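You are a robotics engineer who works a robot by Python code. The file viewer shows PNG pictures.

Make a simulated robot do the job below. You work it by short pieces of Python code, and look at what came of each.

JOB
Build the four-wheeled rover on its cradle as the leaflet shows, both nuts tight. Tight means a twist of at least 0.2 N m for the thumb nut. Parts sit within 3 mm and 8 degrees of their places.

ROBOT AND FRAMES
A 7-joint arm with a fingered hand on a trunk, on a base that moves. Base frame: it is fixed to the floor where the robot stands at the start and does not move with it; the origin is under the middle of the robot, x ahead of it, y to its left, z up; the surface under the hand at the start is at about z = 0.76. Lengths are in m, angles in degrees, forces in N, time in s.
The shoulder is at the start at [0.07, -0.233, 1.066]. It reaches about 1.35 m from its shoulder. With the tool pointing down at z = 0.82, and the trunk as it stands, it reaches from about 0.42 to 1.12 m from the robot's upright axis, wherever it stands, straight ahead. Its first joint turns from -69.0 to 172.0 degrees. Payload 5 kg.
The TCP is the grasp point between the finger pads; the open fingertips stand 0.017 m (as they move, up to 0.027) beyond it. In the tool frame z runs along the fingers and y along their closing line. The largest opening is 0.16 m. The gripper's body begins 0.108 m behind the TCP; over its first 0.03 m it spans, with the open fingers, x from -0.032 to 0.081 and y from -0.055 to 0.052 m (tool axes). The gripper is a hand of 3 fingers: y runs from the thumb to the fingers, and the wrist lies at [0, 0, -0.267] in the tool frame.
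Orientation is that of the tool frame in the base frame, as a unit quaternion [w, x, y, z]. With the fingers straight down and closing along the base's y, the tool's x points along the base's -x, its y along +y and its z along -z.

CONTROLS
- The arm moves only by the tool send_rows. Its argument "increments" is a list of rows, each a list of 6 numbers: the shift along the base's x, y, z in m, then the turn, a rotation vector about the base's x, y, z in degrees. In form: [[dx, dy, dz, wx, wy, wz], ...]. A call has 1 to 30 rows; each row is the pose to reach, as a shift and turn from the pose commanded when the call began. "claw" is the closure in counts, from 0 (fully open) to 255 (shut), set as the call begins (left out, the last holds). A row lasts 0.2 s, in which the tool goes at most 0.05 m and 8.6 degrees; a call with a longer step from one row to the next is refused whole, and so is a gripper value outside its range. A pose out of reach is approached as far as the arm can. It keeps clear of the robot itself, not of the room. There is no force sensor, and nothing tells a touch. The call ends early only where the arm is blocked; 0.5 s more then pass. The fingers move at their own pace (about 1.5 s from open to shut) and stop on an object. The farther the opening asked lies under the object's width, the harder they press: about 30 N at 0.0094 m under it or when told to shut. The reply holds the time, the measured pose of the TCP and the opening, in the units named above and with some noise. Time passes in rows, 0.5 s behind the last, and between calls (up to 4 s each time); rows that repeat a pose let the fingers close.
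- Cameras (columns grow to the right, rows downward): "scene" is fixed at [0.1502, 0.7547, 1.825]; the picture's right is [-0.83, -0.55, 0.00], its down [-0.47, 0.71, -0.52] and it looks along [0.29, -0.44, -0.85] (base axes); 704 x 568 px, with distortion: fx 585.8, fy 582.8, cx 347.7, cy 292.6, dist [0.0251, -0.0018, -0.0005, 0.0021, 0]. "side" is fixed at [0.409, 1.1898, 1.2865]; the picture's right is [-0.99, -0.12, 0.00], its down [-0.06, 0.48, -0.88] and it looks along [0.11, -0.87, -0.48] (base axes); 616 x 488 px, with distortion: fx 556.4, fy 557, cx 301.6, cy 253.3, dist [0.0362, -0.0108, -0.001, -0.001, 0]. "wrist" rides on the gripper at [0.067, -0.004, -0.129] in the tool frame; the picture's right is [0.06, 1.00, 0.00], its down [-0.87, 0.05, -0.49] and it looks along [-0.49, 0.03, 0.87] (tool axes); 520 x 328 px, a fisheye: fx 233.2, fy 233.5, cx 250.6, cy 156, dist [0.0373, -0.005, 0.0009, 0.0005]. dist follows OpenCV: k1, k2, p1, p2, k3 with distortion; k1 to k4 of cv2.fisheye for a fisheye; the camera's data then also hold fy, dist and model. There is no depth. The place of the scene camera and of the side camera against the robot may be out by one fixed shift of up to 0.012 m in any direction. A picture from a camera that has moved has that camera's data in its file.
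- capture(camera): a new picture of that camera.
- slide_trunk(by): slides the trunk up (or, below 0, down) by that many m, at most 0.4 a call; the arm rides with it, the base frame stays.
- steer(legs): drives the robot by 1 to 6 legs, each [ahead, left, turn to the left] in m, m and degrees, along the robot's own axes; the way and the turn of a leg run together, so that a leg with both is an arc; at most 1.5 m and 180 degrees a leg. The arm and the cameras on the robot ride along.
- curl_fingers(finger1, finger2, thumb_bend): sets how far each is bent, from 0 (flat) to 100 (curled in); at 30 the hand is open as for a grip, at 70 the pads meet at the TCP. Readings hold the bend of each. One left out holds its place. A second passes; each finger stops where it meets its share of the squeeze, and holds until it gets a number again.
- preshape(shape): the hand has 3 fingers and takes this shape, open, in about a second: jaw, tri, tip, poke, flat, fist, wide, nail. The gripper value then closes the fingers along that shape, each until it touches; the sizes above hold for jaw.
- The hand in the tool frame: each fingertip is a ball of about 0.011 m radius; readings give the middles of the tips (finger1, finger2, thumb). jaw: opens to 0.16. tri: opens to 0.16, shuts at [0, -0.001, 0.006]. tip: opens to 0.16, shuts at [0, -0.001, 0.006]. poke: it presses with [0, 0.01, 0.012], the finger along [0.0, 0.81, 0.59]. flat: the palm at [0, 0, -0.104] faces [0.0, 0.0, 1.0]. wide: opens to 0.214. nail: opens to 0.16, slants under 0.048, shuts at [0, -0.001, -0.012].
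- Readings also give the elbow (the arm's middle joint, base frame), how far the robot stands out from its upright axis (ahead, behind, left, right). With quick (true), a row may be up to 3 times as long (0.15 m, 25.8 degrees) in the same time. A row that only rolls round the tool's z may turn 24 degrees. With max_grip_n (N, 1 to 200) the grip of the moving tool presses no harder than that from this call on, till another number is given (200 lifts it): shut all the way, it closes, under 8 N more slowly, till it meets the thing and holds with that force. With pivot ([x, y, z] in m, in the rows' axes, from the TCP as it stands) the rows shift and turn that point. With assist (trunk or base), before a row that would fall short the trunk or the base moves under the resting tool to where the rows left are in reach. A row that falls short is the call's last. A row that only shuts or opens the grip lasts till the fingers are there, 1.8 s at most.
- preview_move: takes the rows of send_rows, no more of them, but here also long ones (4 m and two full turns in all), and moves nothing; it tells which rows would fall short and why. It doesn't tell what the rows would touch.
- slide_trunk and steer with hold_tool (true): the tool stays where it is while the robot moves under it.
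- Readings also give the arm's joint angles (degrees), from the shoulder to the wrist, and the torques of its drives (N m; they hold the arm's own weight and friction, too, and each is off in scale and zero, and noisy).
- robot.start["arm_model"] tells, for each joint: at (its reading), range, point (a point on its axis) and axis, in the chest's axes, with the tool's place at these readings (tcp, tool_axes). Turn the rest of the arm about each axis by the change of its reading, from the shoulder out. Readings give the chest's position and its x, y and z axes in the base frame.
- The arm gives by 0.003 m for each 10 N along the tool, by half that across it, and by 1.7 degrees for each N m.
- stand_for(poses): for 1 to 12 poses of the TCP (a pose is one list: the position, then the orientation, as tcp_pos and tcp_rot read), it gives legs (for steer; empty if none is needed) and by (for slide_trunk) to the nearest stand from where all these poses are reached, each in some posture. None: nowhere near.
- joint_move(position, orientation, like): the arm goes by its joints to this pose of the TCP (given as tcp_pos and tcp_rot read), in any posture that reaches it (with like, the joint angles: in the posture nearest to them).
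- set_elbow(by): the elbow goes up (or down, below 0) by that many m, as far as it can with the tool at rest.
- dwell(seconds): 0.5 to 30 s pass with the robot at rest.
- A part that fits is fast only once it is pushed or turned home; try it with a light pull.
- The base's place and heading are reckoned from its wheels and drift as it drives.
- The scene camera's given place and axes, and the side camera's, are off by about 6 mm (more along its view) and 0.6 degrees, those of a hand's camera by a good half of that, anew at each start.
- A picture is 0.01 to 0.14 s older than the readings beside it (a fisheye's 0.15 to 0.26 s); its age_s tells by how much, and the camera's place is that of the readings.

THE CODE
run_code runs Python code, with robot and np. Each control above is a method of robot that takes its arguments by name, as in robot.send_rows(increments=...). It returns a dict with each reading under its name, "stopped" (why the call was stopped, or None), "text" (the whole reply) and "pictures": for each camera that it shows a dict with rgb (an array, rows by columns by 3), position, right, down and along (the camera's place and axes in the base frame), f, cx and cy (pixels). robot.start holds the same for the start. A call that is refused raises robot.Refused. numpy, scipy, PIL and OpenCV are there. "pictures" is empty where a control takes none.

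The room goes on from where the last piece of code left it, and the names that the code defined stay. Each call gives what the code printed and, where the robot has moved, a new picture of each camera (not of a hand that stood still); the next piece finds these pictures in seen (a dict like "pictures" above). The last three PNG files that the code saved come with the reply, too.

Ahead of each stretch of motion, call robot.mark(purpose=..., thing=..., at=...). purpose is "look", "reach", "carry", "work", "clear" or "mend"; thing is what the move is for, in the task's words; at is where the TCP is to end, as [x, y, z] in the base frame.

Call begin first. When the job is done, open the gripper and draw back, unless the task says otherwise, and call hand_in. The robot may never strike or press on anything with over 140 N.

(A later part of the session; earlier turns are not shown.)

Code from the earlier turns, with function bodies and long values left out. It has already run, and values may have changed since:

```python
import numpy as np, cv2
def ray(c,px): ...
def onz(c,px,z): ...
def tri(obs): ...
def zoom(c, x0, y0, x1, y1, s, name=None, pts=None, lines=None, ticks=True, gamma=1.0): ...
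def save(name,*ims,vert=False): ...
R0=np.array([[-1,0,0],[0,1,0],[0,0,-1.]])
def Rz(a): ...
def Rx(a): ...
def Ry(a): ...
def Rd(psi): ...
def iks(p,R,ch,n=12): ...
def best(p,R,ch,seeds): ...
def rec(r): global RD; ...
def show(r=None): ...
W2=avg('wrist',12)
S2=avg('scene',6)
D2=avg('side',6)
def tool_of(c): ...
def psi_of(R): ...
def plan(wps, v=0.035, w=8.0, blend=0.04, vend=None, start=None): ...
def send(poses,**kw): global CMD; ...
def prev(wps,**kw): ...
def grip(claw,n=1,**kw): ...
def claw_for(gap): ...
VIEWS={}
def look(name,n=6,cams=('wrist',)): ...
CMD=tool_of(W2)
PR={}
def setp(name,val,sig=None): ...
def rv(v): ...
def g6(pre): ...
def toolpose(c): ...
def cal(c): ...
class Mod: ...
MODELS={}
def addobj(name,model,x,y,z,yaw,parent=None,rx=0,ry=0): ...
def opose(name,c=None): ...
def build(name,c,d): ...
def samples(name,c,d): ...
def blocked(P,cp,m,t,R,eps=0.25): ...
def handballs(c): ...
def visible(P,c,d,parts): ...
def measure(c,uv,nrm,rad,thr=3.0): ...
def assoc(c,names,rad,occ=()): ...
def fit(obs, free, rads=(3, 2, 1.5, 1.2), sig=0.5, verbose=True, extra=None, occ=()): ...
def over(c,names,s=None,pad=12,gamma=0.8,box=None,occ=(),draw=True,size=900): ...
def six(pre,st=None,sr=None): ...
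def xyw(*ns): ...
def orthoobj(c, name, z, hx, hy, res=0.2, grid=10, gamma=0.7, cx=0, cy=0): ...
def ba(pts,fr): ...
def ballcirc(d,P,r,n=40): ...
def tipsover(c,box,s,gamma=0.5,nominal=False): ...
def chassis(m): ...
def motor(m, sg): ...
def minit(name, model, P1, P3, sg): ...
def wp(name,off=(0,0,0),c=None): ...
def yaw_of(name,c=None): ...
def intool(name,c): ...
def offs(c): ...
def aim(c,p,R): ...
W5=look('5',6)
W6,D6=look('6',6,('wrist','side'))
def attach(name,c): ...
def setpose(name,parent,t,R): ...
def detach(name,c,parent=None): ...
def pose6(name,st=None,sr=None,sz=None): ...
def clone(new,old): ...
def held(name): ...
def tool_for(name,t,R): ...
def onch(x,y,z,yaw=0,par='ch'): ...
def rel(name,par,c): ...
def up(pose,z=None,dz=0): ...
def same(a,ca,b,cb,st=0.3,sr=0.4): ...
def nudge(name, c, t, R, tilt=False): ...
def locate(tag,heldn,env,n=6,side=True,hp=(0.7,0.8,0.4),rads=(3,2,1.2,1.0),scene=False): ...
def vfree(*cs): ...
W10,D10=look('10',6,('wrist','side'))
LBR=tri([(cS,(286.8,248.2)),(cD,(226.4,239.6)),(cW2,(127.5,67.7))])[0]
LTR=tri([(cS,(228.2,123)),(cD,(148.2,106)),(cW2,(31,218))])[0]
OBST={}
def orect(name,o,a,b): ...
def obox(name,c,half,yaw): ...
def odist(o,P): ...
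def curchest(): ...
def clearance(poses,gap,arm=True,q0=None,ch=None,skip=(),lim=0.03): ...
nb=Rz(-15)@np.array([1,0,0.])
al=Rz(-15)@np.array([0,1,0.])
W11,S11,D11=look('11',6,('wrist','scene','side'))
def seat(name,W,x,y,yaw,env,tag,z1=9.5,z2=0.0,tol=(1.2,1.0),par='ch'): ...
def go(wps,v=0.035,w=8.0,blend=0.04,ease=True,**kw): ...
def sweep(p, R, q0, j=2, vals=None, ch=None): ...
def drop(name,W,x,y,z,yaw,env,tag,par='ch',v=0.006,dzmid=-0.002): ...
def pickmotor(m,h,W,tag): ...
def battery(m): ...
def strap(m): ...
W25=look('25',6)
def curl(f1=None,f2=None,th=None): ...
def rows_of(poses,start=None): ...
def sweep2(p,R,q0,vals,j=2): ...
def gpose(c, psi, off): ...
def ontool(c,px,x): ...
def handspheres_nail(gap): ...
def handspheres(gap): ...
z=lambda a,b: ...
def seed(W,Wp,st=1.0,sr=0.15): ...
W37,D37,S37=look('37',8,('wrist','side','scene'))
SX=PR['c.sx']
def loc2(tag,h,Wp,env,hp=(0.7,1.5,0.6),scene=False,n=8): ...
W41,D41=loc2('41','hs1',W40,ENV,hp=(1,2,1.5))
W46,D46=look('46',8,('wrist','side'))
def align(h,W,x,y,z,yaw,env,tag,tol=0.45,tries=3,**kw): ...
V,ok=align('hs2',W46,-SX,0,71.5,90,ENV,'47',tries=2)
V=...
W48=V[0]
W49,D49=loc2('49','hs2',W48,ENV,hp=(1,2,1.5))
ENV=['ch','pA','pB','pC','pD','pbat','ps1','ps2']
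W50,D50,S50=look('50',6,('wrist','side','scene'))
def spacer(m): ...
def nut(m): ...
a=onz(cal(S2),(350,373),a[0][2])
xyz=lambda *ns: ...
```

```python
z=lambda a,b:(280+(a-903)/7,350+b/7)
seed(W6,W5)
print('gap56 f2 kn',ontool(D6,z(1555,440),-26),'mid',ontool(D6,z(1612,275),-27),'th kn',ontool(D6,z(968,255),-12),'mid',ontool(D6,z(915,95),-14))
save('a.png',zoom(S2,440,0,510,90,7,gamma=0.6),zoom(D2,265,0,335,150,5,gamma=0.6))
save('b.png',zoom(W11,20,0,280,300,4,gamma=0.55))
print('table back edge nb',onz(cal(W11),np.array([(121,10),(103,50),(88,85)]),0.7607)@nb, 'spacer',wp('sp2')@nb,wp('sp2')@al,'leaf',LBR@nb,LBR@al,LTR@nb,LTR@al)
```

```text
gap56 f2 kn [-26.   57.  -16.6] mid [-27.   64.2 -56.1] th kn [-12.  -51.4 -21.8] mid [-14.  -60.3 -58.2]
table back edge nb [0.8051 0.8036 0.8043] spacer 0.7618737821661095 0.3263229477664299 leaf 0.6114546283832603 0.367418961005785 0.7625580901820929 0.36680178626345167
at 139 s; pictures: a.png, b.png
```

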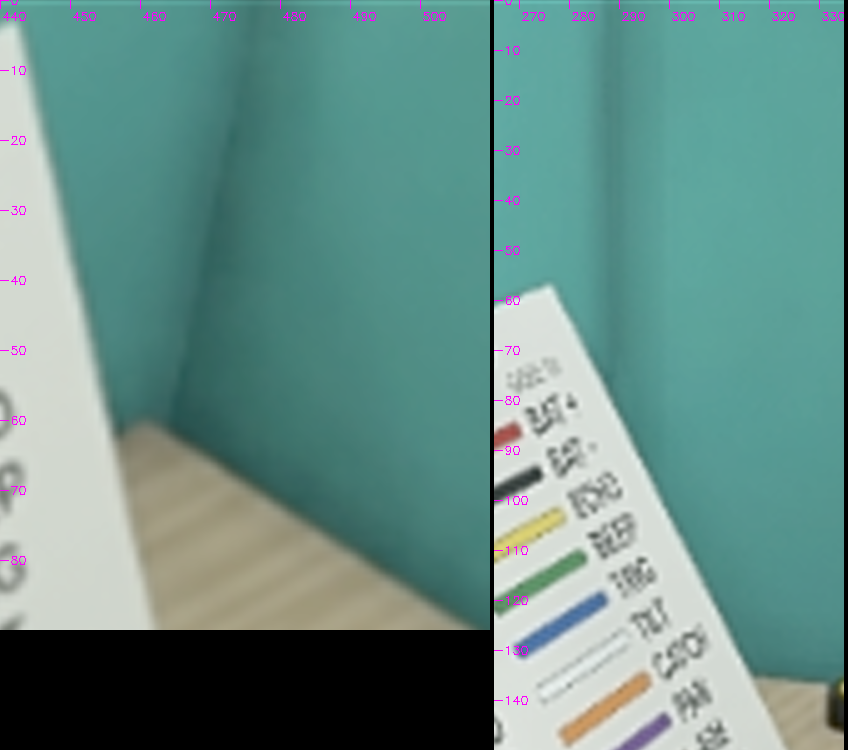

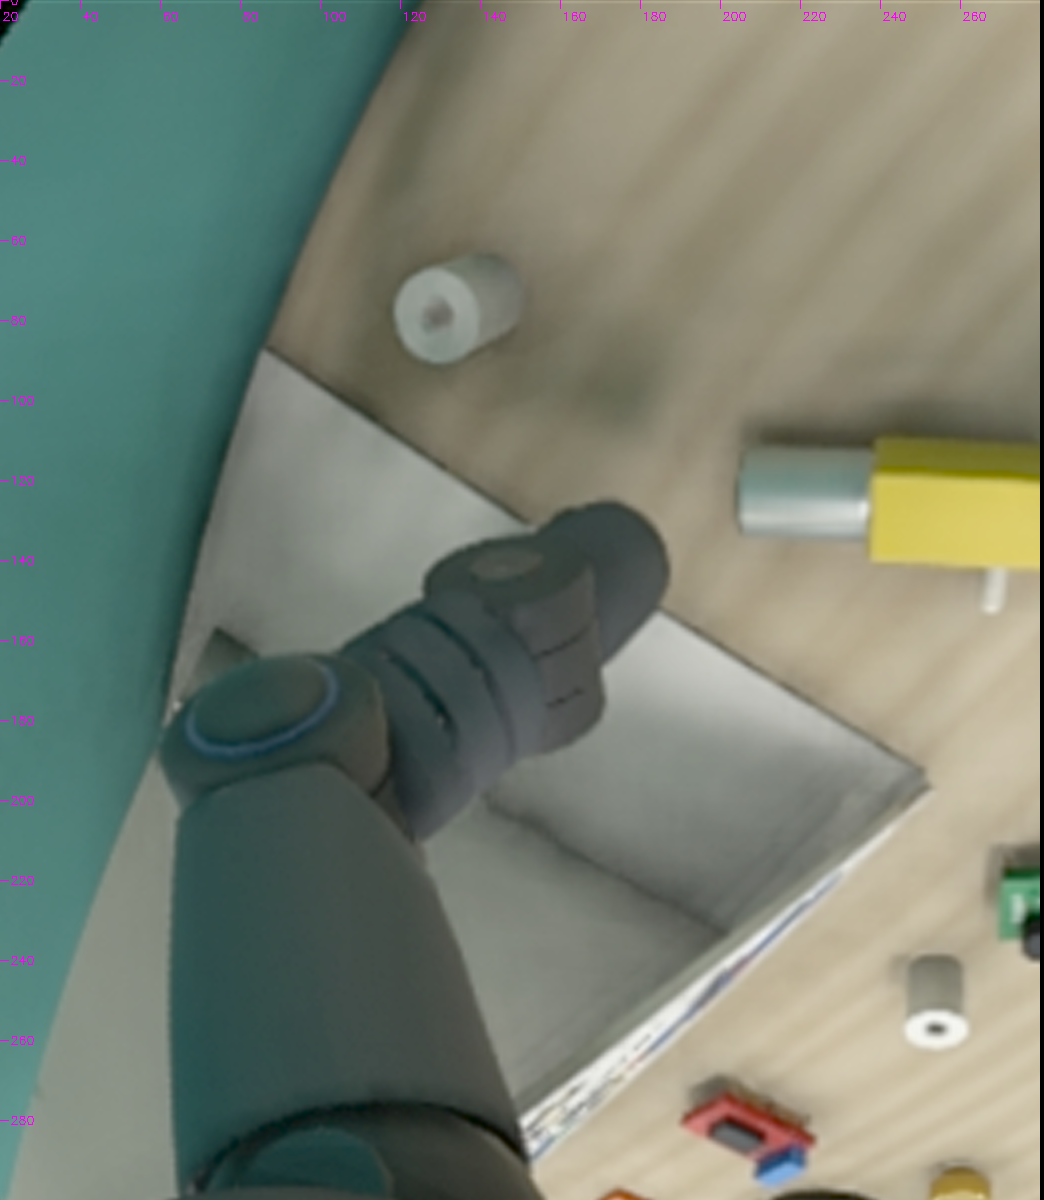

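```python
for c,px in [(S2,(473.5,18)),(S2,(465,55)),(D2,(288,30)),(D2,(288.3,60))]:
    d=cal(c); r=ray(d,np.array(px,float)); o=d['position']
    for a in(-0.425,-0.436): p=o+r*(a-o@al)/(r@al); print(px,a,round(p@nb,4),end=' | ')
    print()
print(onz(cal(S2),(460.5,59.7),0.7607)@nb,onz(cal(S2),(460.5,59.7),0.7607)@al)
def handspheres_jaw(gap):
    S=[]; yt=gap/2+0.011
    def seg(a,b,r0,r1,n=4):
        for s in np.linspace(0,1,n): S.append(np.r_[np.array(a)+(np.array(b)-np.array(a))*s,r0+(r1-r0)*s])
    k=np.interp(gap,[0,0.09,0.16],[0.018,0.018,0.0])
    for x in(0.015,-0.015):
        a=(x,yt,0.0065); b=(x,yt+k,-0.016); c=(x,0.55*yt+0.043-(0.018-k)*0.9,-0.056); d=(x,0.032,-0.112)
        seg(a,b,0.0102,0.011,3); seg(b,c,0.011,0.0125); seg(c,d,0.0125,0.014,5)
    a=(0,-yt,0.005); b=(0,-yt-0.65*k,-0.021); c=(0,-0.55*yt-0.039+(0.018-k)*0.7,-0.058); d=(0,-0.035,-0.112)
    seg(a,b,0.011,0.012,3); seg(b,c,0.012,0.014); seg(c,d,0.014,0.015,5)
    for y in(-0.021,0,0.019):
        for z in(-0.13,-0.15): S.append([0,y,z,0.035])
    S.append([-0.035,0,-0.125,0.016]); S.append([0.072,-0.004,-0.14,0.02]); S.append([0.05,-0.004,-0.15,0.015])
    for z,r in((-0.19,0.033),(-0.215,0.033),(-0.24,0.03),(-0.267,0.04)): S.append([0,0,z,r])
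    return np.array(S)
OBST.pop('leafback'); obox('wall',nb*0.915+[0,0,1.0],[0.1,2,1],-15)
orect('rib',LBR+al*0.08+nb*0.075,LBR+al*0.08+nb*0.17,LBR+al*0.08+nb*0.075+[0,0,0.13])
c=wp('sp2'); H=handspheres(0.02); res=[]
for psi in range(-60,200,10):
  for ay in(-13,-7,0,7,13):
    for ax in(-10,-5,0,5,10):
        R=Rz(psi)@Ry(ay)@Rx(ax)@R0; p=np.array([c[0],c[1],0.777])-R@[0,-0.004,0.006]
        S=np.r_[np.c_[H[:,:3]@R.T+p,H[:,3]],[np.r_[p+R@[0,0,-0.36],0.055]]]
        d={n:(odist(OBST[n],S[:,:3])-S[:,3]).min() for n in('leaf','wall','test','rib')}
        res.append((min(d.values()),psi,ay,ax,{k:round(v*1e3) for k,v in d.items()}))
res.sort(key=lambda r:-r[0])
for r in res[:12]: print(r)
```

```text
(473.5, 18) -0.425 0.8072 | (473.5, 18) -0.436 0.815 | 
(465, 55) -0.425 0.8101 | (465, 55) -0.436 0.818 | 
(288, 30) -0.425 0.8091 | (288, 30) -0.436 0.8138 | 
(288.3, 60) -0.425 0.8095 | (288.3, 60) -0.436 0.8142 | 
0.8107640901581279 -0.4093406384717334
(np.float64(0.02471302715312569), 10, -13, 10, {'leaf': 26, 'wall': 25, 'test': 42, 'rib': 65})
(np.float64(0.020014378444914972), 0, -13, 10, {'leaf': 20, 'wall': 28, 'test': 53, 'rib': 62})
(np.float64(0.01896900940058604), 20, -13, 5, {'leaf': 19, 'wall': 20, 'test': 48, 'rib': 63})
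(np.float64(0.01662685155952666), -10, -7, 10, {'leaf': 18, 'wall': 17, 'test': 58, 'rib': 59})
(np.float64(0.016581986412388464), 20, -13, 10, {'leaf': 32, 'wall': 17, 'test': 33, 'rib': 69})
(np.float64(0.014731522027612923), -20, -7, 10, {'leaf': 15, 'wall': 20, 'test': 64, 'rib': 58})
(np.float64(0.014612364470533455), 20, -7, 5, {'leaf': 15, 'wall': 15, 'test': 55, 'rib': 59})
(np.float64(0.013971145433862145), 0, -7, 10, {'leaf': 21, 'wall': 14, 'test': 52, 'rib': 60})
(np.float64(0.013868247201631635), -10, -13, 10, {'leaf': 14, 'wall': 31, 'test': 58, 'rib': 60})
(np.float64(0.01362910592200682), 30, -13, 0, {'leaf': 14, 'wall': 16, 'test': 44, 'rib': 65})
(np.float64(0.012664931647138528), 10, -13, 5, {'leaf': 13, 'wall': 29, 'test': 63, 'rib': 59})
(np.float64(0.012474715008616695), 50, -13, -10, {'leaf': 12, 'wall': 14, 'test': 35, 'rib': 75})
at 139 s; pictures: none, as the robot has not moved
```

```python
c=wp('sp1'); gp=gpose([c[0],c[1],0.7825],75,(-0.6,3.65,0)); hov=up(gp,0.815)
path=[([0.55,0.36,0.89],Rd(75)),(hov[0]+[-0.012,0.008,0.035],hov[1]),hov]
po=plan(path,blend=[0.08,0.025]); clearance(po,0.05); clearance([gp],0.02,arm=False)
robot.mark(purpose='reach',thing='first spacer',at=[float(x) for x in gp[0]])
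rec(robot.preshape(shape='jaw')); RD['cmd']=CMD
send(po,claw=claw_for(0.021),max_grip_n=12); show()
W51,D51=look('51',6,('wrist','side'))
vfree(W51); fit([(W51,['sp1'])],['v51wr.x','v51wr.y'],rads=(5,2.5,1.2),verbose=2)
fit([(W51,['sp1']),(D2,['sp1']),(S2,['sp1'])],vfree(W51)+xyz('sp1')+['p.r','p.h','p.ri'],rads=(1.5,1),verbose=2)
print(intool('sp1',W51),offs(W51)[0]*1e3)
save('a.png',over(W51,['sp1'],size=600,pad=45),tipsover(D51,(190,170,290,270),7))
```

```text
{'leaf': (np.float64(17.0), 14, 24)} rows 15 ik err 0.0000 margin (np.float64(12.4), 0, array([  91.,   19., -116.,  132.,  -69.,  -15.,   42.])) q end [  84.   45. -112.  108.  -66.  -12.   -6.]
{'leaf': (np.float64(13.6), 0, 24), 'leafbase': (np.float64(15.1), 0, 24)} rows 1 ik err 0.0000 margin (99, None) q end [  91.   17. -115.  132.  -71.  -15.   45.]
t 143.8 stop None p [0.6562 0.2667 0.8177] psi 75.21 z [-0.0028  0.0004 -1.    ] gap 0.0198 q [90.1, 42.9, -121.3, 109.4, -60.4, -10.0, -3.4] 
  tau [46.29, 1.75, 14.88, 2.61, -0.22, -0.15, -0.26] tips [[0.015, 0.0214, 0.0071], [-0.015, 0.0199, 0.0057], [0.0, -0.0218, 0.0047]] base [-0.0282, 0.4374, 7.7] chest [-0.0215, 0.428, 1.4142]
51 tool [0.656  0.2679 0.8177] psi 75.22 z [-0.0044  0.0005 -1.    ] meas-cmd mm [-2.49  1.05  2.68] deg [0.03 0.25 0.22] gap 0.0198
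51wr n77 med0.16
v51wr.x 0.22(0.09), v51wr.y -0.53(0.09)
51wr n76 med0.14 | 2si n79 med0.18 | 2sc n76 med0.10
v51wr.x 1.34(0.34), v51wr.y 0.42(0.70), v51wr.z 0.15(1.08), v51wr.rx 0.00(0.12), v51wr.ry -0.01(0.12), v51wr.rz -0.00(0.12), sp1.x 655.90(0.32), sp1.y 267.91(0.47), sp1.z 781.54(0.45), p.r 9.10(0.09), p.h 21.70(1.05), p.ri 3.42(0.14)
(array([ -0.703 ,   1.1393, -36.2919]), array([ -0.0331,  -0.2431, -75.215 ])) [-1.1576  1.47    2.828 ]
at 144 s; pictures: scene, wrist, side, a.png
```

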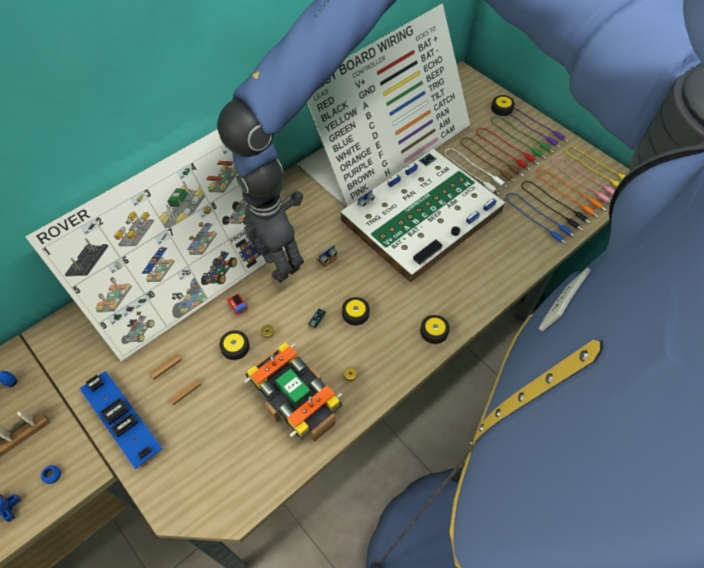

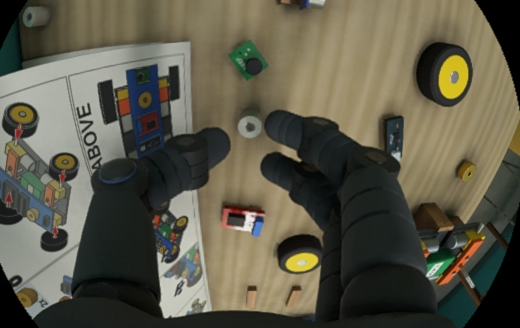

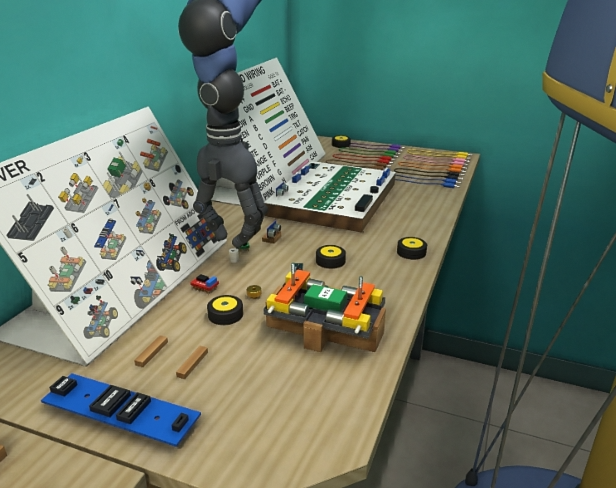

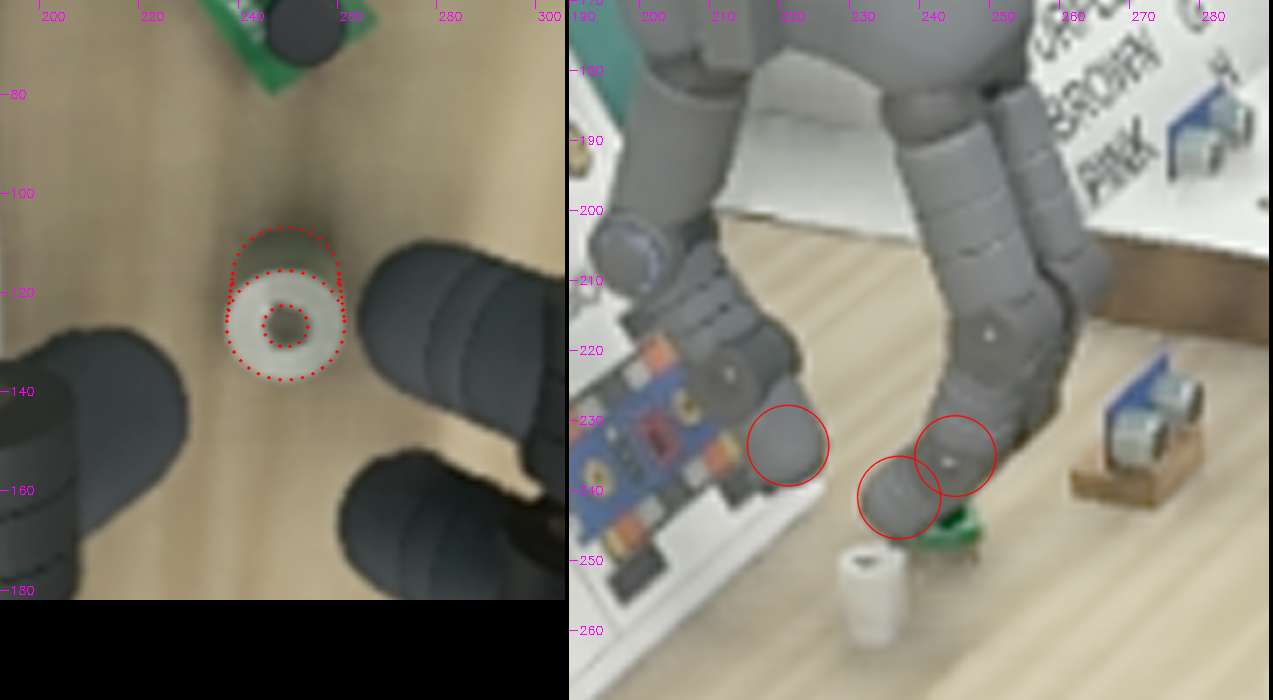

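```python
c=wp('sp1')
go([aim(W51,*gpose([c[0],c[1],0.7825],75,(-0.3,3.65,0)))],v=0.02)
W52=look('52',6); seed(W52,W51)
fit([(W52,['sp1'])],['v52wr.x','v52wr.y','v52wr.z'],rads=(3,1.5,1),verbose=2); print(intool('sp1',W52))
save('a.png',tipsover(W52,(190,100,310,200),7,gamma=0.7))
im=zoom(W51,80,50,200,170,9,ticks=False); im2=zoom(W52,60,40,200,170,8,ticks=False); save('b.png',np.ascontiguousarray(np.rot90(im,-1)))
```

```text
52 tool [0.6581 0.2645 0.7798] psi 74.67 z [ 0.0028 -0.0015 -1.    ] meas-cmd mm [-2.6  -1.31  0.17] deg [-0.05  0.08 -0.11] gap 0.0198
52wr n79 med0.16
v52wr.x 0.98(0.09), v52wr.y 2.12(0.30), v52wr.z 1.30(0.58)
(array([0.4379, 3.3722, 0.4159]), array([  0.0856,   0.1611, -74.672 ]))
at 145 s; pictures: scene, wrist, side, a.png, b.png
```

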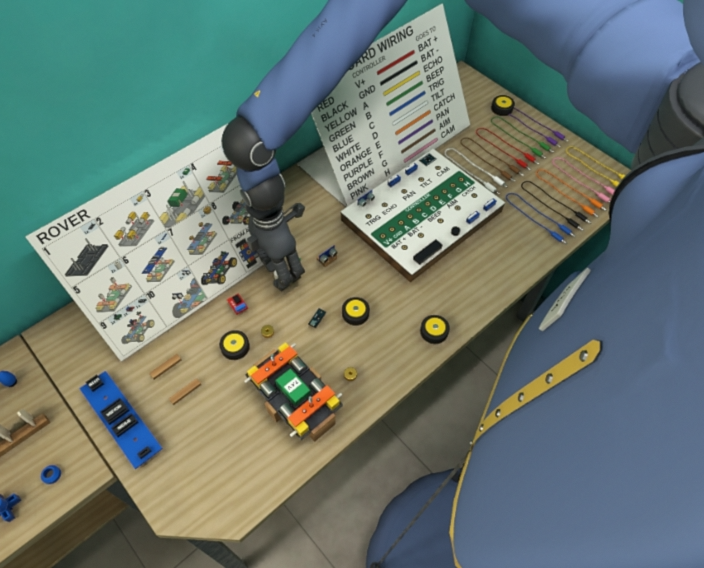

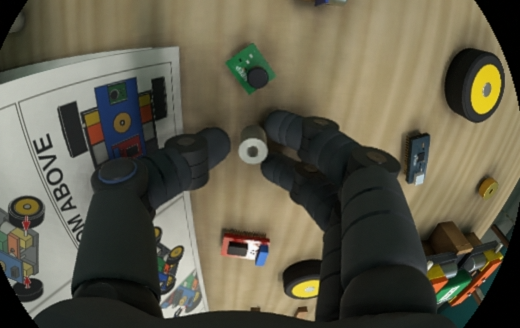

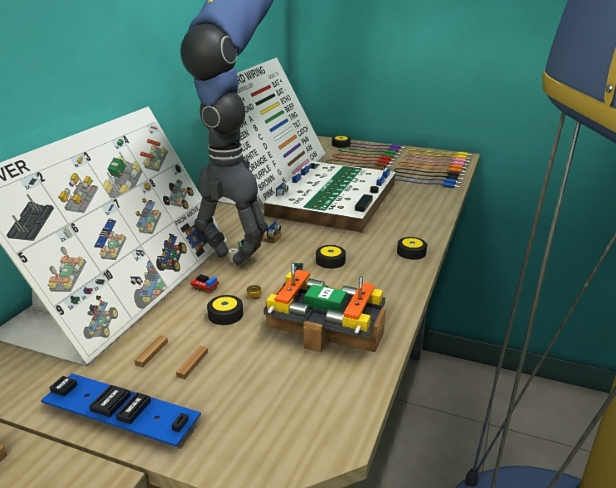

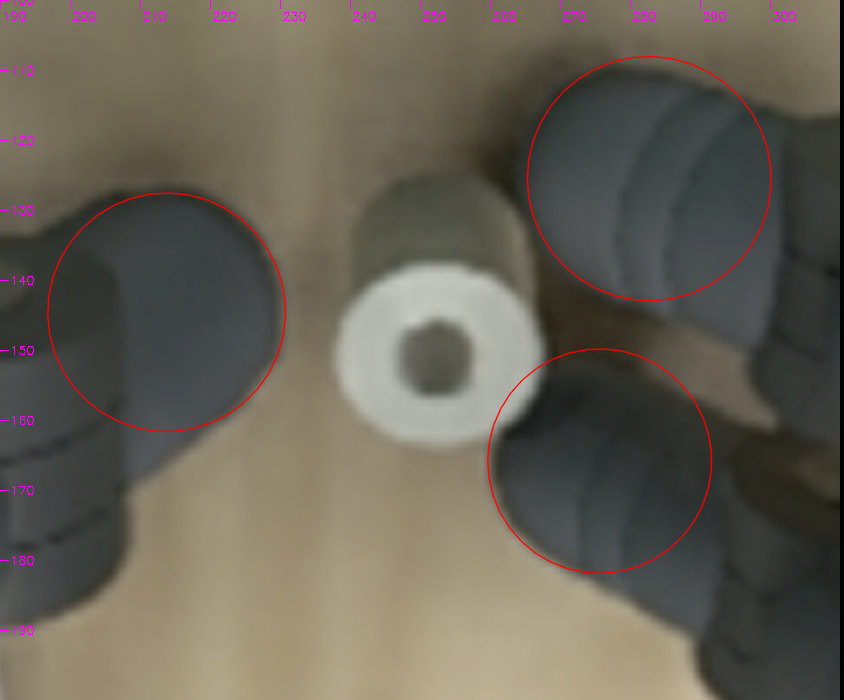

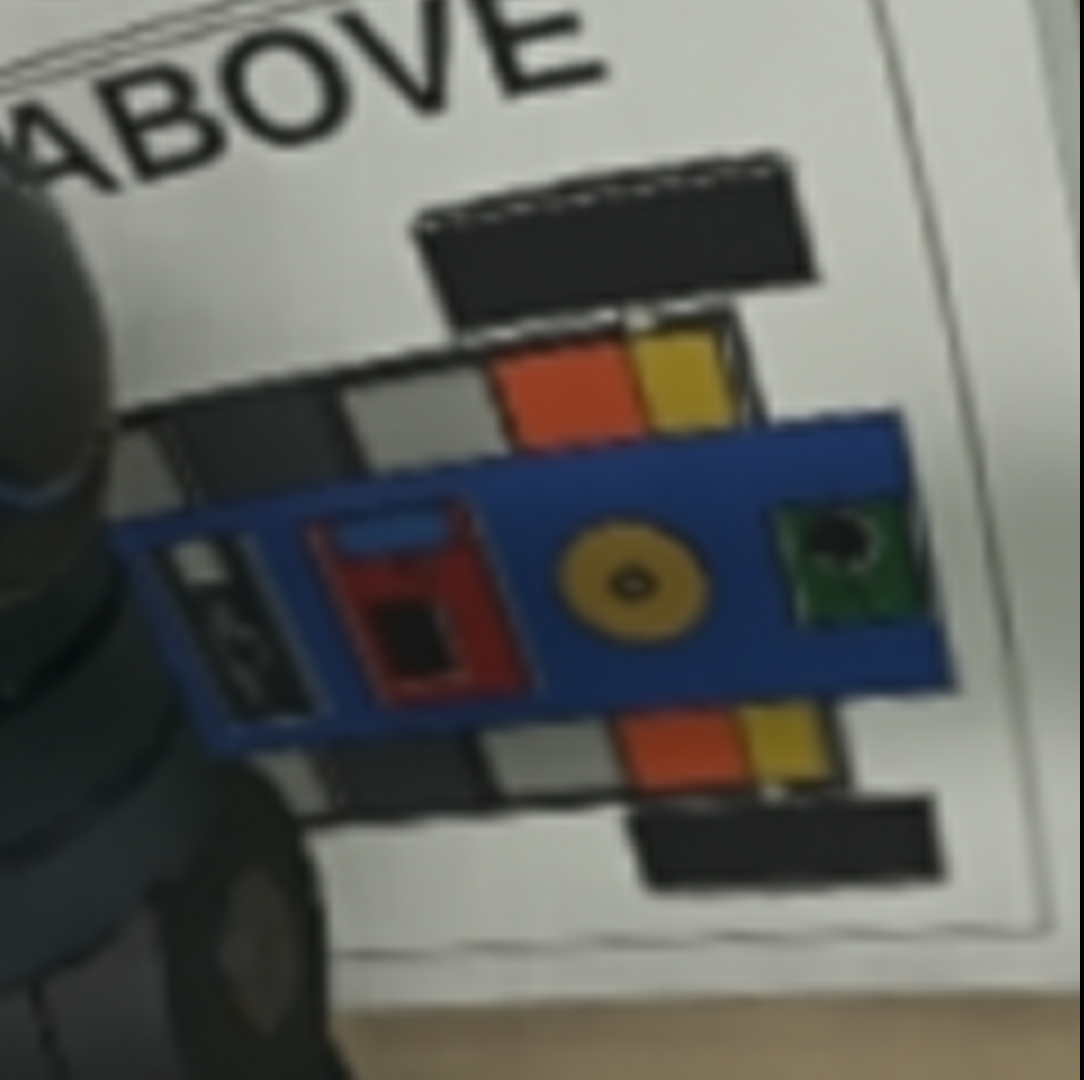

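```python
grip(255,max_grip_n=5); show()
clone('hp1','sp1'); attach('hp1',W52)
robot.mark(purpose='carry',thing='first spacer',at=[float(x) for x in onch(-54,0,49)[0]])
go([up(CMD,dz=0.035)],v=0.015); show()
W53,D53=look('53',6,('wrist','side')); seed(W53,W52)
fit([(W53,['hp1'])],xyz('hp1')+['hp1.rx','hp1.ry'] if pose6('hp1',1.5,3,0.6) else 0,rads=(4,2,1.2,1))
save('a.png',over(W53,['hp1'],size=700,pad=30,gamma=0.7),over(D53,['hp1'],size=700,pad=20))
```

```text
t 146.3 stop None p [0.658  0.2641 0.7806] psi 74.79 z [ 0.0024 -0.0032 -1.    ] gap 0.0063 q [86.9, 42.2, -121.6, 106.8, -58.2, -12.0, -4.8] 
  tau [47.29, 2.13, 14.82, 1.88, -0.31, -0.2, -0.13] tips [[0.0151, 0.0122, 0.0057], [-0.0149, 0.0127, 0.0058], [-0.0002, -0.0152, 0.0053]] base [-0.0282, 0.4374, 7.7] chest [-0.0215, 0.4281, 1.4142]
t 147.6 stop None p [0.6576 0.2639 0.8166] psi 74.79 z [ 0.0024 -0.0032 -1.    ] gap 0.005 q [90.7, 43.1, -121.6, 109.7, -60.3, -10.2, -2.8] 
  tau [47.03, 1.31, 14.37, 1.83, -0.28, -0.18, -0.28] tips [[0.0153, 0.0107, 0.005], [-0.0149, 0.0127, 0.0058], [-0.0001, -0.0139, 0.0037]] base [-0.0282, 0.4374, 7.7] chest [-0.022, 0.428, 1.4093]
53 tool [0.6588 0.2655 0.8168] psi 74.70 z [ 0.0047 -0.001  -1.    ] meas-cmd mm [-1.89 -0.25  2.12] deg [-0.02 -0.03 -0.08] gap 0.005
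53wr n13 med0.14
hp1.x 1.10(0.39), hp1.y 4.72(0.26), hp1.z 0.48(0.59), hp1.rx -1.19(1.97), hp1.ry 1.15(2.28)
at 148 s; pictures: scene, wrist, side, a.png
```

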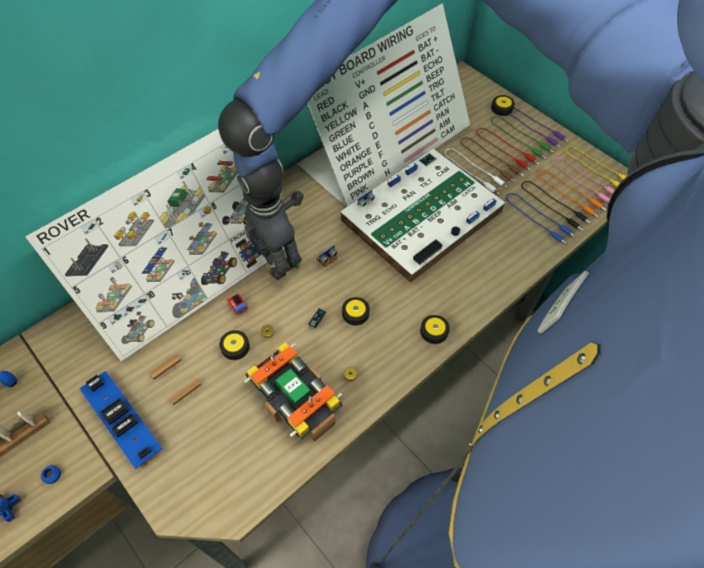

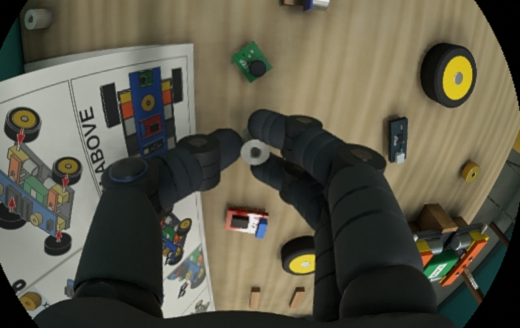

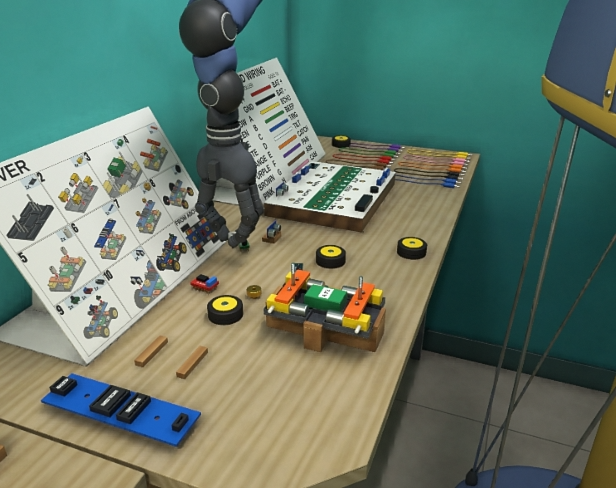

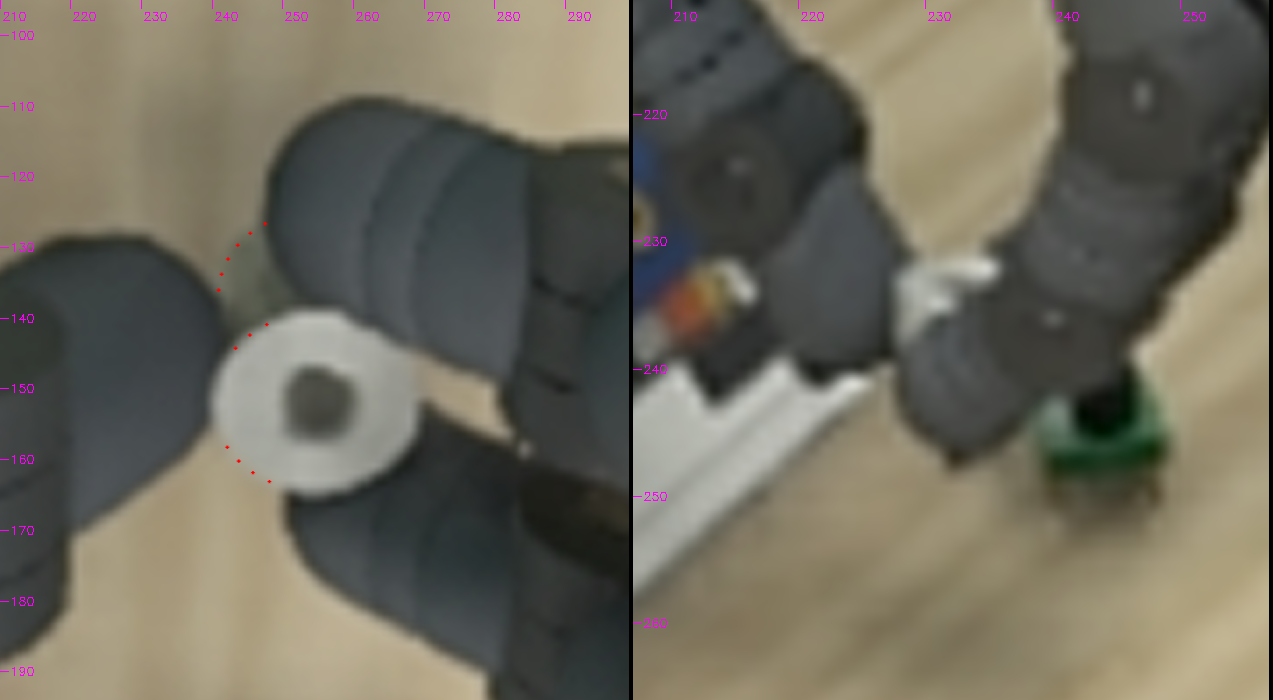

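```python
def handballs(c):
    w=c if c['cam']=='wrist' else VIEWS.get(c['name'][:-2]+'wr')
    if w is None or 'fingertips' not in (w.get('rd') or {}): return np.zeros((0,4))
    p,R=toolpose(w); B=[]
    for i,tip in enumerate(w['rd']['fingertips']):
        tip=np.array(tip); sg=1 if i<2 else -1; yt=abs(tip[1]); x=tip[0]; r=0.0102 if i<2 else 0.011
        if tip[2]<-0.005: kn=np.array([x,sg*(yt+0.0245),-0.021]); mid=np.array([x,sg*(0.072+(yt-0.034)*0.65),-0.06])
        else:
            k=np.interp(yt,[0,0.056,0.091],[0.018,0.018,0.0]); kn=np.array([x,sg*(yt+k*(1 if i<2 else 0.65)),-0.016 if i<2 else -0.021]); mid=np.array([x,sg*(0.55*yt+0.041-(0.018-k)*0.8),-0.057])
        base=np.array([x,sg*0.033,-0.112])
        for s in np.linspace(0,1,7): B.append(np.r_[p+R@(tip+(kn-tip)*s),r+0.003*s**2])
        for s in np.linspace(0,1,6): B.append(np.r_[p+R@(kn+(mid-kn)*s),r+0.003]); B.append(np.r_[p+R@(mid+(base-mid)*s),r+0.005])
    if c['cam']!='wrist':
        for z in np.arange(-0.14,-0.45,-0.03): B.append(np.r_[p+R@[0,0,z],0.055])
        B.append(np.r_[p+R@[0.07,0,-0.14],0.025])
    return np.array(B)
PR['hp1.rx']=PR['hp1.ry']=0; pose6('hp1',1.5,1.5,0.6)
fit([(W53,['hp1'])],xyz('hp1')+['hp1.rx','hp1.ry'],rads=(2,1.2,1))
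def tool_round(name,t,psi):
    # a round thing upright at t, the hand at heading psi
    th,Rh=held(name); z=Rh[:,2]; ax=np.cross(z,[0,0,1]); s=np.linalg.norm(ax); Q=Rz(psi)@rv(ax/max(s,1e-12)*np.degrees(np.arcsin(s)))
    return t-Q@th,Q@R0
PR['hp1.rx']*=0.5; PR['hp1.ry']*=0.5
tg=tool_round('hp1',onch(-SX,0,65+21+6)[0],118); tg=(tg[0]-np.array([-0.001,0.0007,0.0013]),tg[1])
path=[(CMD[0]+[-0.03,0.01,0.07],Rd(82)),(tg[0]+[0.06,-0.06,0.022],Rd(112)),up(tg,dz=0.016),tg]
po=plan(path,blend=[0.04,0.05,0.012],v=[0.025,0.033,0.03,0.015]); clearance(po,0.01)
send(po); show()
W54,D54,S54=look('54',8,('wrist','side','scene'))
fit([(W54,ENV)],vfree(W54),rads=(4,2.5,1.5),verbose=False,occ=['hp1'])
def rnd(h,*a): return [k for k in pose6(h,*a) if not k.endswith('yaw')]
fit([(W54,ENV+['hp1']),(D54,['hp1'])],vfree(W54)+rnd('hp1',1,2,1),rads=(3,2,1.2,1),verbose=2,occ=ENV)
print(rel('hp1','ch',W54),offs(W54)[0]*1e3)
save('a.png',over(W54,['hp1'],size=700,gamma=0.6,pad=25,occ=ENV),over(D54,['hp1','ch'],size=800,occ=ENV,box=(335,240,385,300)))
```

```text
53wr n40 med0.18
hp1.x 1.15(0.31), hp1.y 4.82(0.10), hp1.z 0.49(0.54), hp1.rx -0.51(0.85), hp1.ry -0.30(1.14)
{} rows 17 ik err 0.0000 margin (np.float64(11.9), 12, array([  93.,   18., -115.,  132.,  -70.,  -14.,    1.])) q end [  93.   16. -117.  131.  -68.  -15.    1.]
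t 151.5 stop None p [0.4146 0.4868 0.8955] psi 117.74 z [-0.0055 -0.0014 -1.    ] gap 0.0049 q [92.1, 16.3, -116.8, 131.8, -68.8, -15.4, 2.3] 
  tau [44.05, 2.19, 12.07, 4.39, -0.19, -0.3, -0.16] tips [[0.015, 0.01, 0.005], [-0.0147, 0.0126, 0.0076], [-0.0001, -0.0139, 0.0037]] base [-0.0282, 0.4374, 7.7] chest [-0.0227, 0.432, 1.4114]
54 tool [0.416  0.4879 0.8959] psi 117.63 z [-0.0057 -0.002  -1.    ] meas-cmd mm [-0.03  0.84  2.08] deg [ 0.13  0.17 -0.37] gap 0.0049
54wr n900 med0.38 | 54si n50 med0.23
v54wr.x -0.28(0.13), v54wr.y 0.28(0.13), v54wr.z -0.26(0.16), v54wr.rx 0.05(0.09), v54wr.ry 0.08(0.09), v54wr.rz 0.03(0.04), hp1.x 0.68(0.15), hp1.y 4.74(0.10), hp1.z 1.93(0.24), hp1.rx -1.21(0.86), hp1.ry 2.66(1.06)
(array([-52.89,   0.31,  93.99]), array([-2.66, -0.13, 57.77])) [-0.3037  1.1179  1.8279]
at 151 s; pictures: scene, wrist, side, a.png
```

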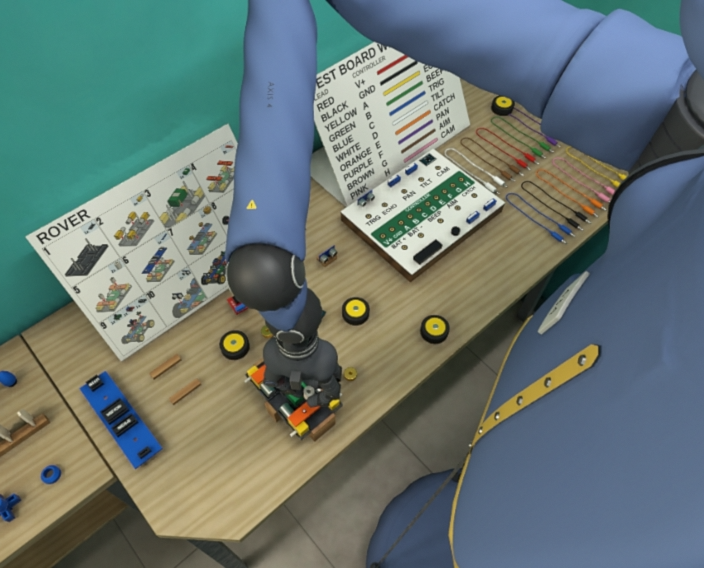

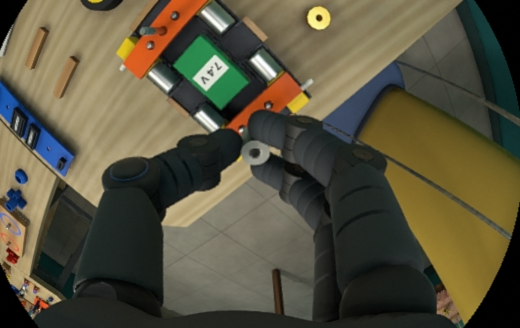

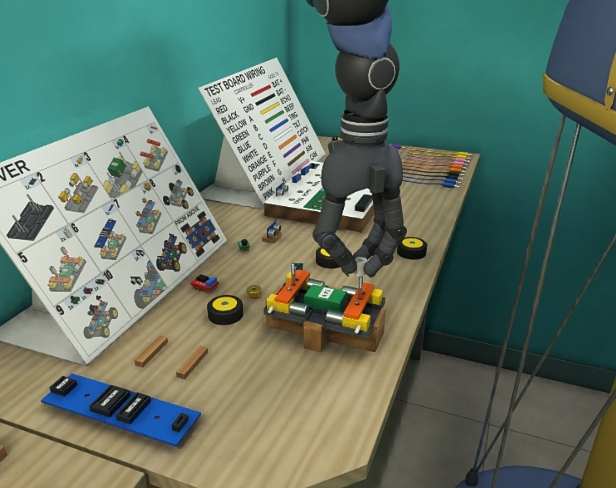

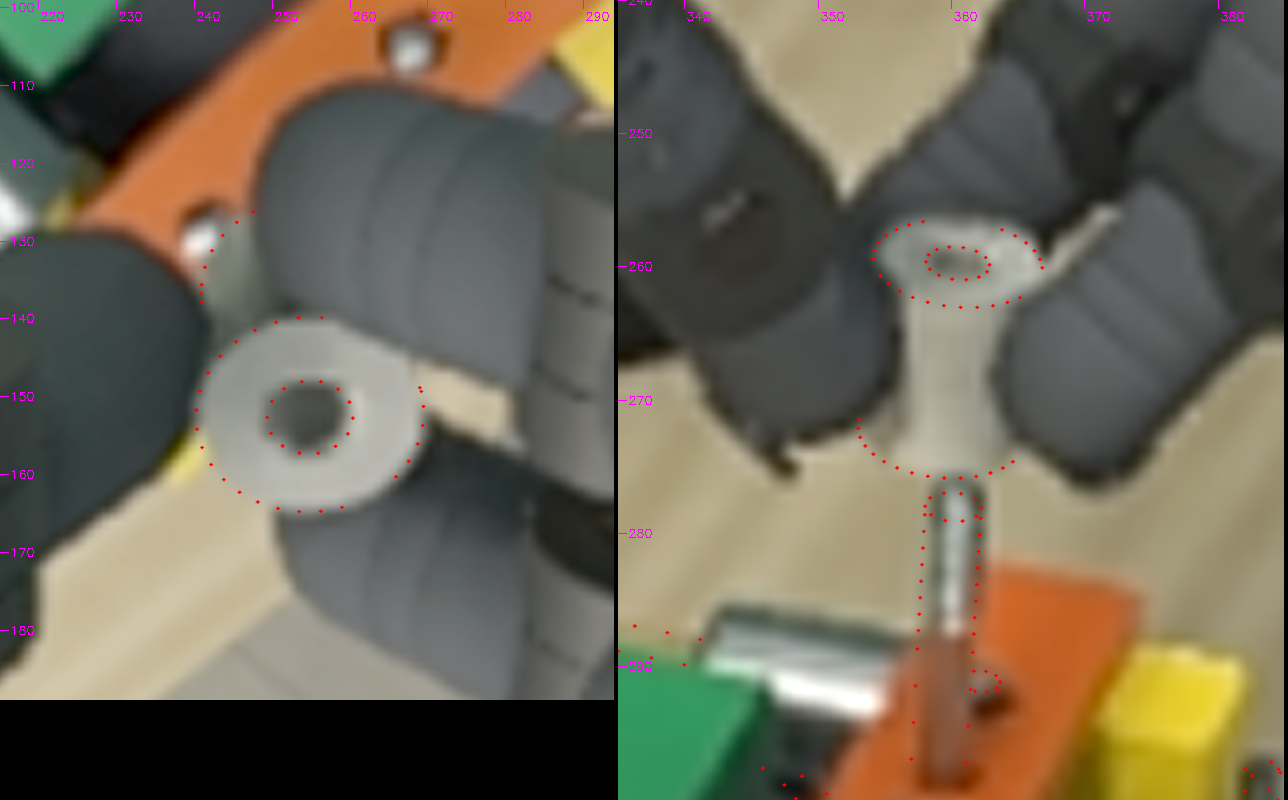

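```python
PR['p.h']=20.9
PR['hp1.rx']=PR['hp1.ry']=0
fit([(W54,ENV+['hp1']),(D54,['hp1']),(S54,['hp1'])],vfree(W54)+rnd('hp1',1,1.2,1),rads=(1.5,1),verbose=2,occ=ENV)
def axis_rel(h,c,L):
    t,R=opose(h,c); p,Q=opose('ch'); return np.round(Q.T@(t-p)*1e3,2),np.round(Q.T@(t-R[:,2]*L*1e-3-p)*1e3,2)
print(axis_rel('hp1',W54,20.9))
def nudge_round(h,c,x,y,z,L,tilt=0.0):
    # puts the point L under the top of a round thing at (x,y,z) on the chassis
    t,R=opose(h,c); b=t-R[:,2]*L*1e-3; ax=np.cross(R[:,2],[0,0,1]); s=np.linalg.norm(ax); dR=rv(ax/max(s,1e-12)*np.degrees(np.arcsin(s))*tilt)
    cp,cR=c['rd']['cmd']; p,_=toolpose(c); return cp+(onch(x,y,z)[0]+dR@(p-b)-p),dR@cR
def loc3(tag,h,Wp,env,L,hp=(0.7,0.8,0.6),scene=True,n=8):
    V=look(tag,n,('wrist','side')+(('scene',) if scene else ())); W=V[0]; seed(W,Wp)
    fit([(W,env)],vfree(W),rads=(3,1.5),verbose=False,occ=[h])
    fit([(W,env+[h])]+[(c,[h]) for c in V[1:]],vfree(W)+rnd(h,*hp),rads=(2.5,1.5,1.0),verbose=2,occ=env)
    print('axis',axis_rel(h,W,L),'offs',np.round(offs(W)[0]*1e3,2)); return V
go([nudge_round('hp1',W54,-SX,0,67,20.9,0.8)],v=0.005)
V=loc3('55','hp1',W54,ENV,20.9)
save('a.png',over(V[0],['hp1'],size=500,gamma=0.6,pad=15,occ=ENV),over(V[1],['hp1','ch'],size=600,occ=ENV,box=(340,250,380,295)),over(V[2],['hp1'],size=500,occ=ENV))
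```

```text
54wr n906 med0.38 | 54si n48 med0.19 | 54sc n39 med0.17
v54wr.x -0.32(0.13), v54wr.y 0.29(0.13), v54wr.z -0.30(0.16), v54wr.rx 0.05(0.08), v54wr.ry 0.05(0.08), v54wr.rz 0.02(0.04), hp1.x 0.68(0.15), hp1.y 4.74(0.10), hp1.z 1.94(0.23), hp1.rx -0.54(0.72), hp1.ry 1.13(0.91)
(array([-52.93,   0.32,  93.95]), array([-52.64,   0.09,  73.05]))
55 tool [0.4134 0.4872 0.8904] psi 117.71 z [-0.0117  0.0073 -0.9999] meas-cmd mm [-1.58  0.18  2.71] deg [ 0.01  0.01 -0.29] gap 0.005
55wr n907 med0.38 | 55si n53 med0.16 | 55sc n42 med0.16
v55wr.x 1.26(0.12), v55wr.y -0.34(0.12), v55wr.z -0.30(0.15), v55wr.rx -0.03(0.08), v55wr.ry 0.03(0.08), v55wr.rz 0.03(0.04), hp1.x 0.52(0.14), hp1.y 4.73(0.09), hp1.z 2.18(0.21), hp1.rx -0.89(0.60), hp1.ry 1.69(0.68)
axis (array([-53.41,  -1.3 ,  88.75]), array([-53.04,  -1.47,  67.86])) offs [-0.32 -0.16  2.41]
at 152 s; pictures: scene, wrist, side, a.png
```

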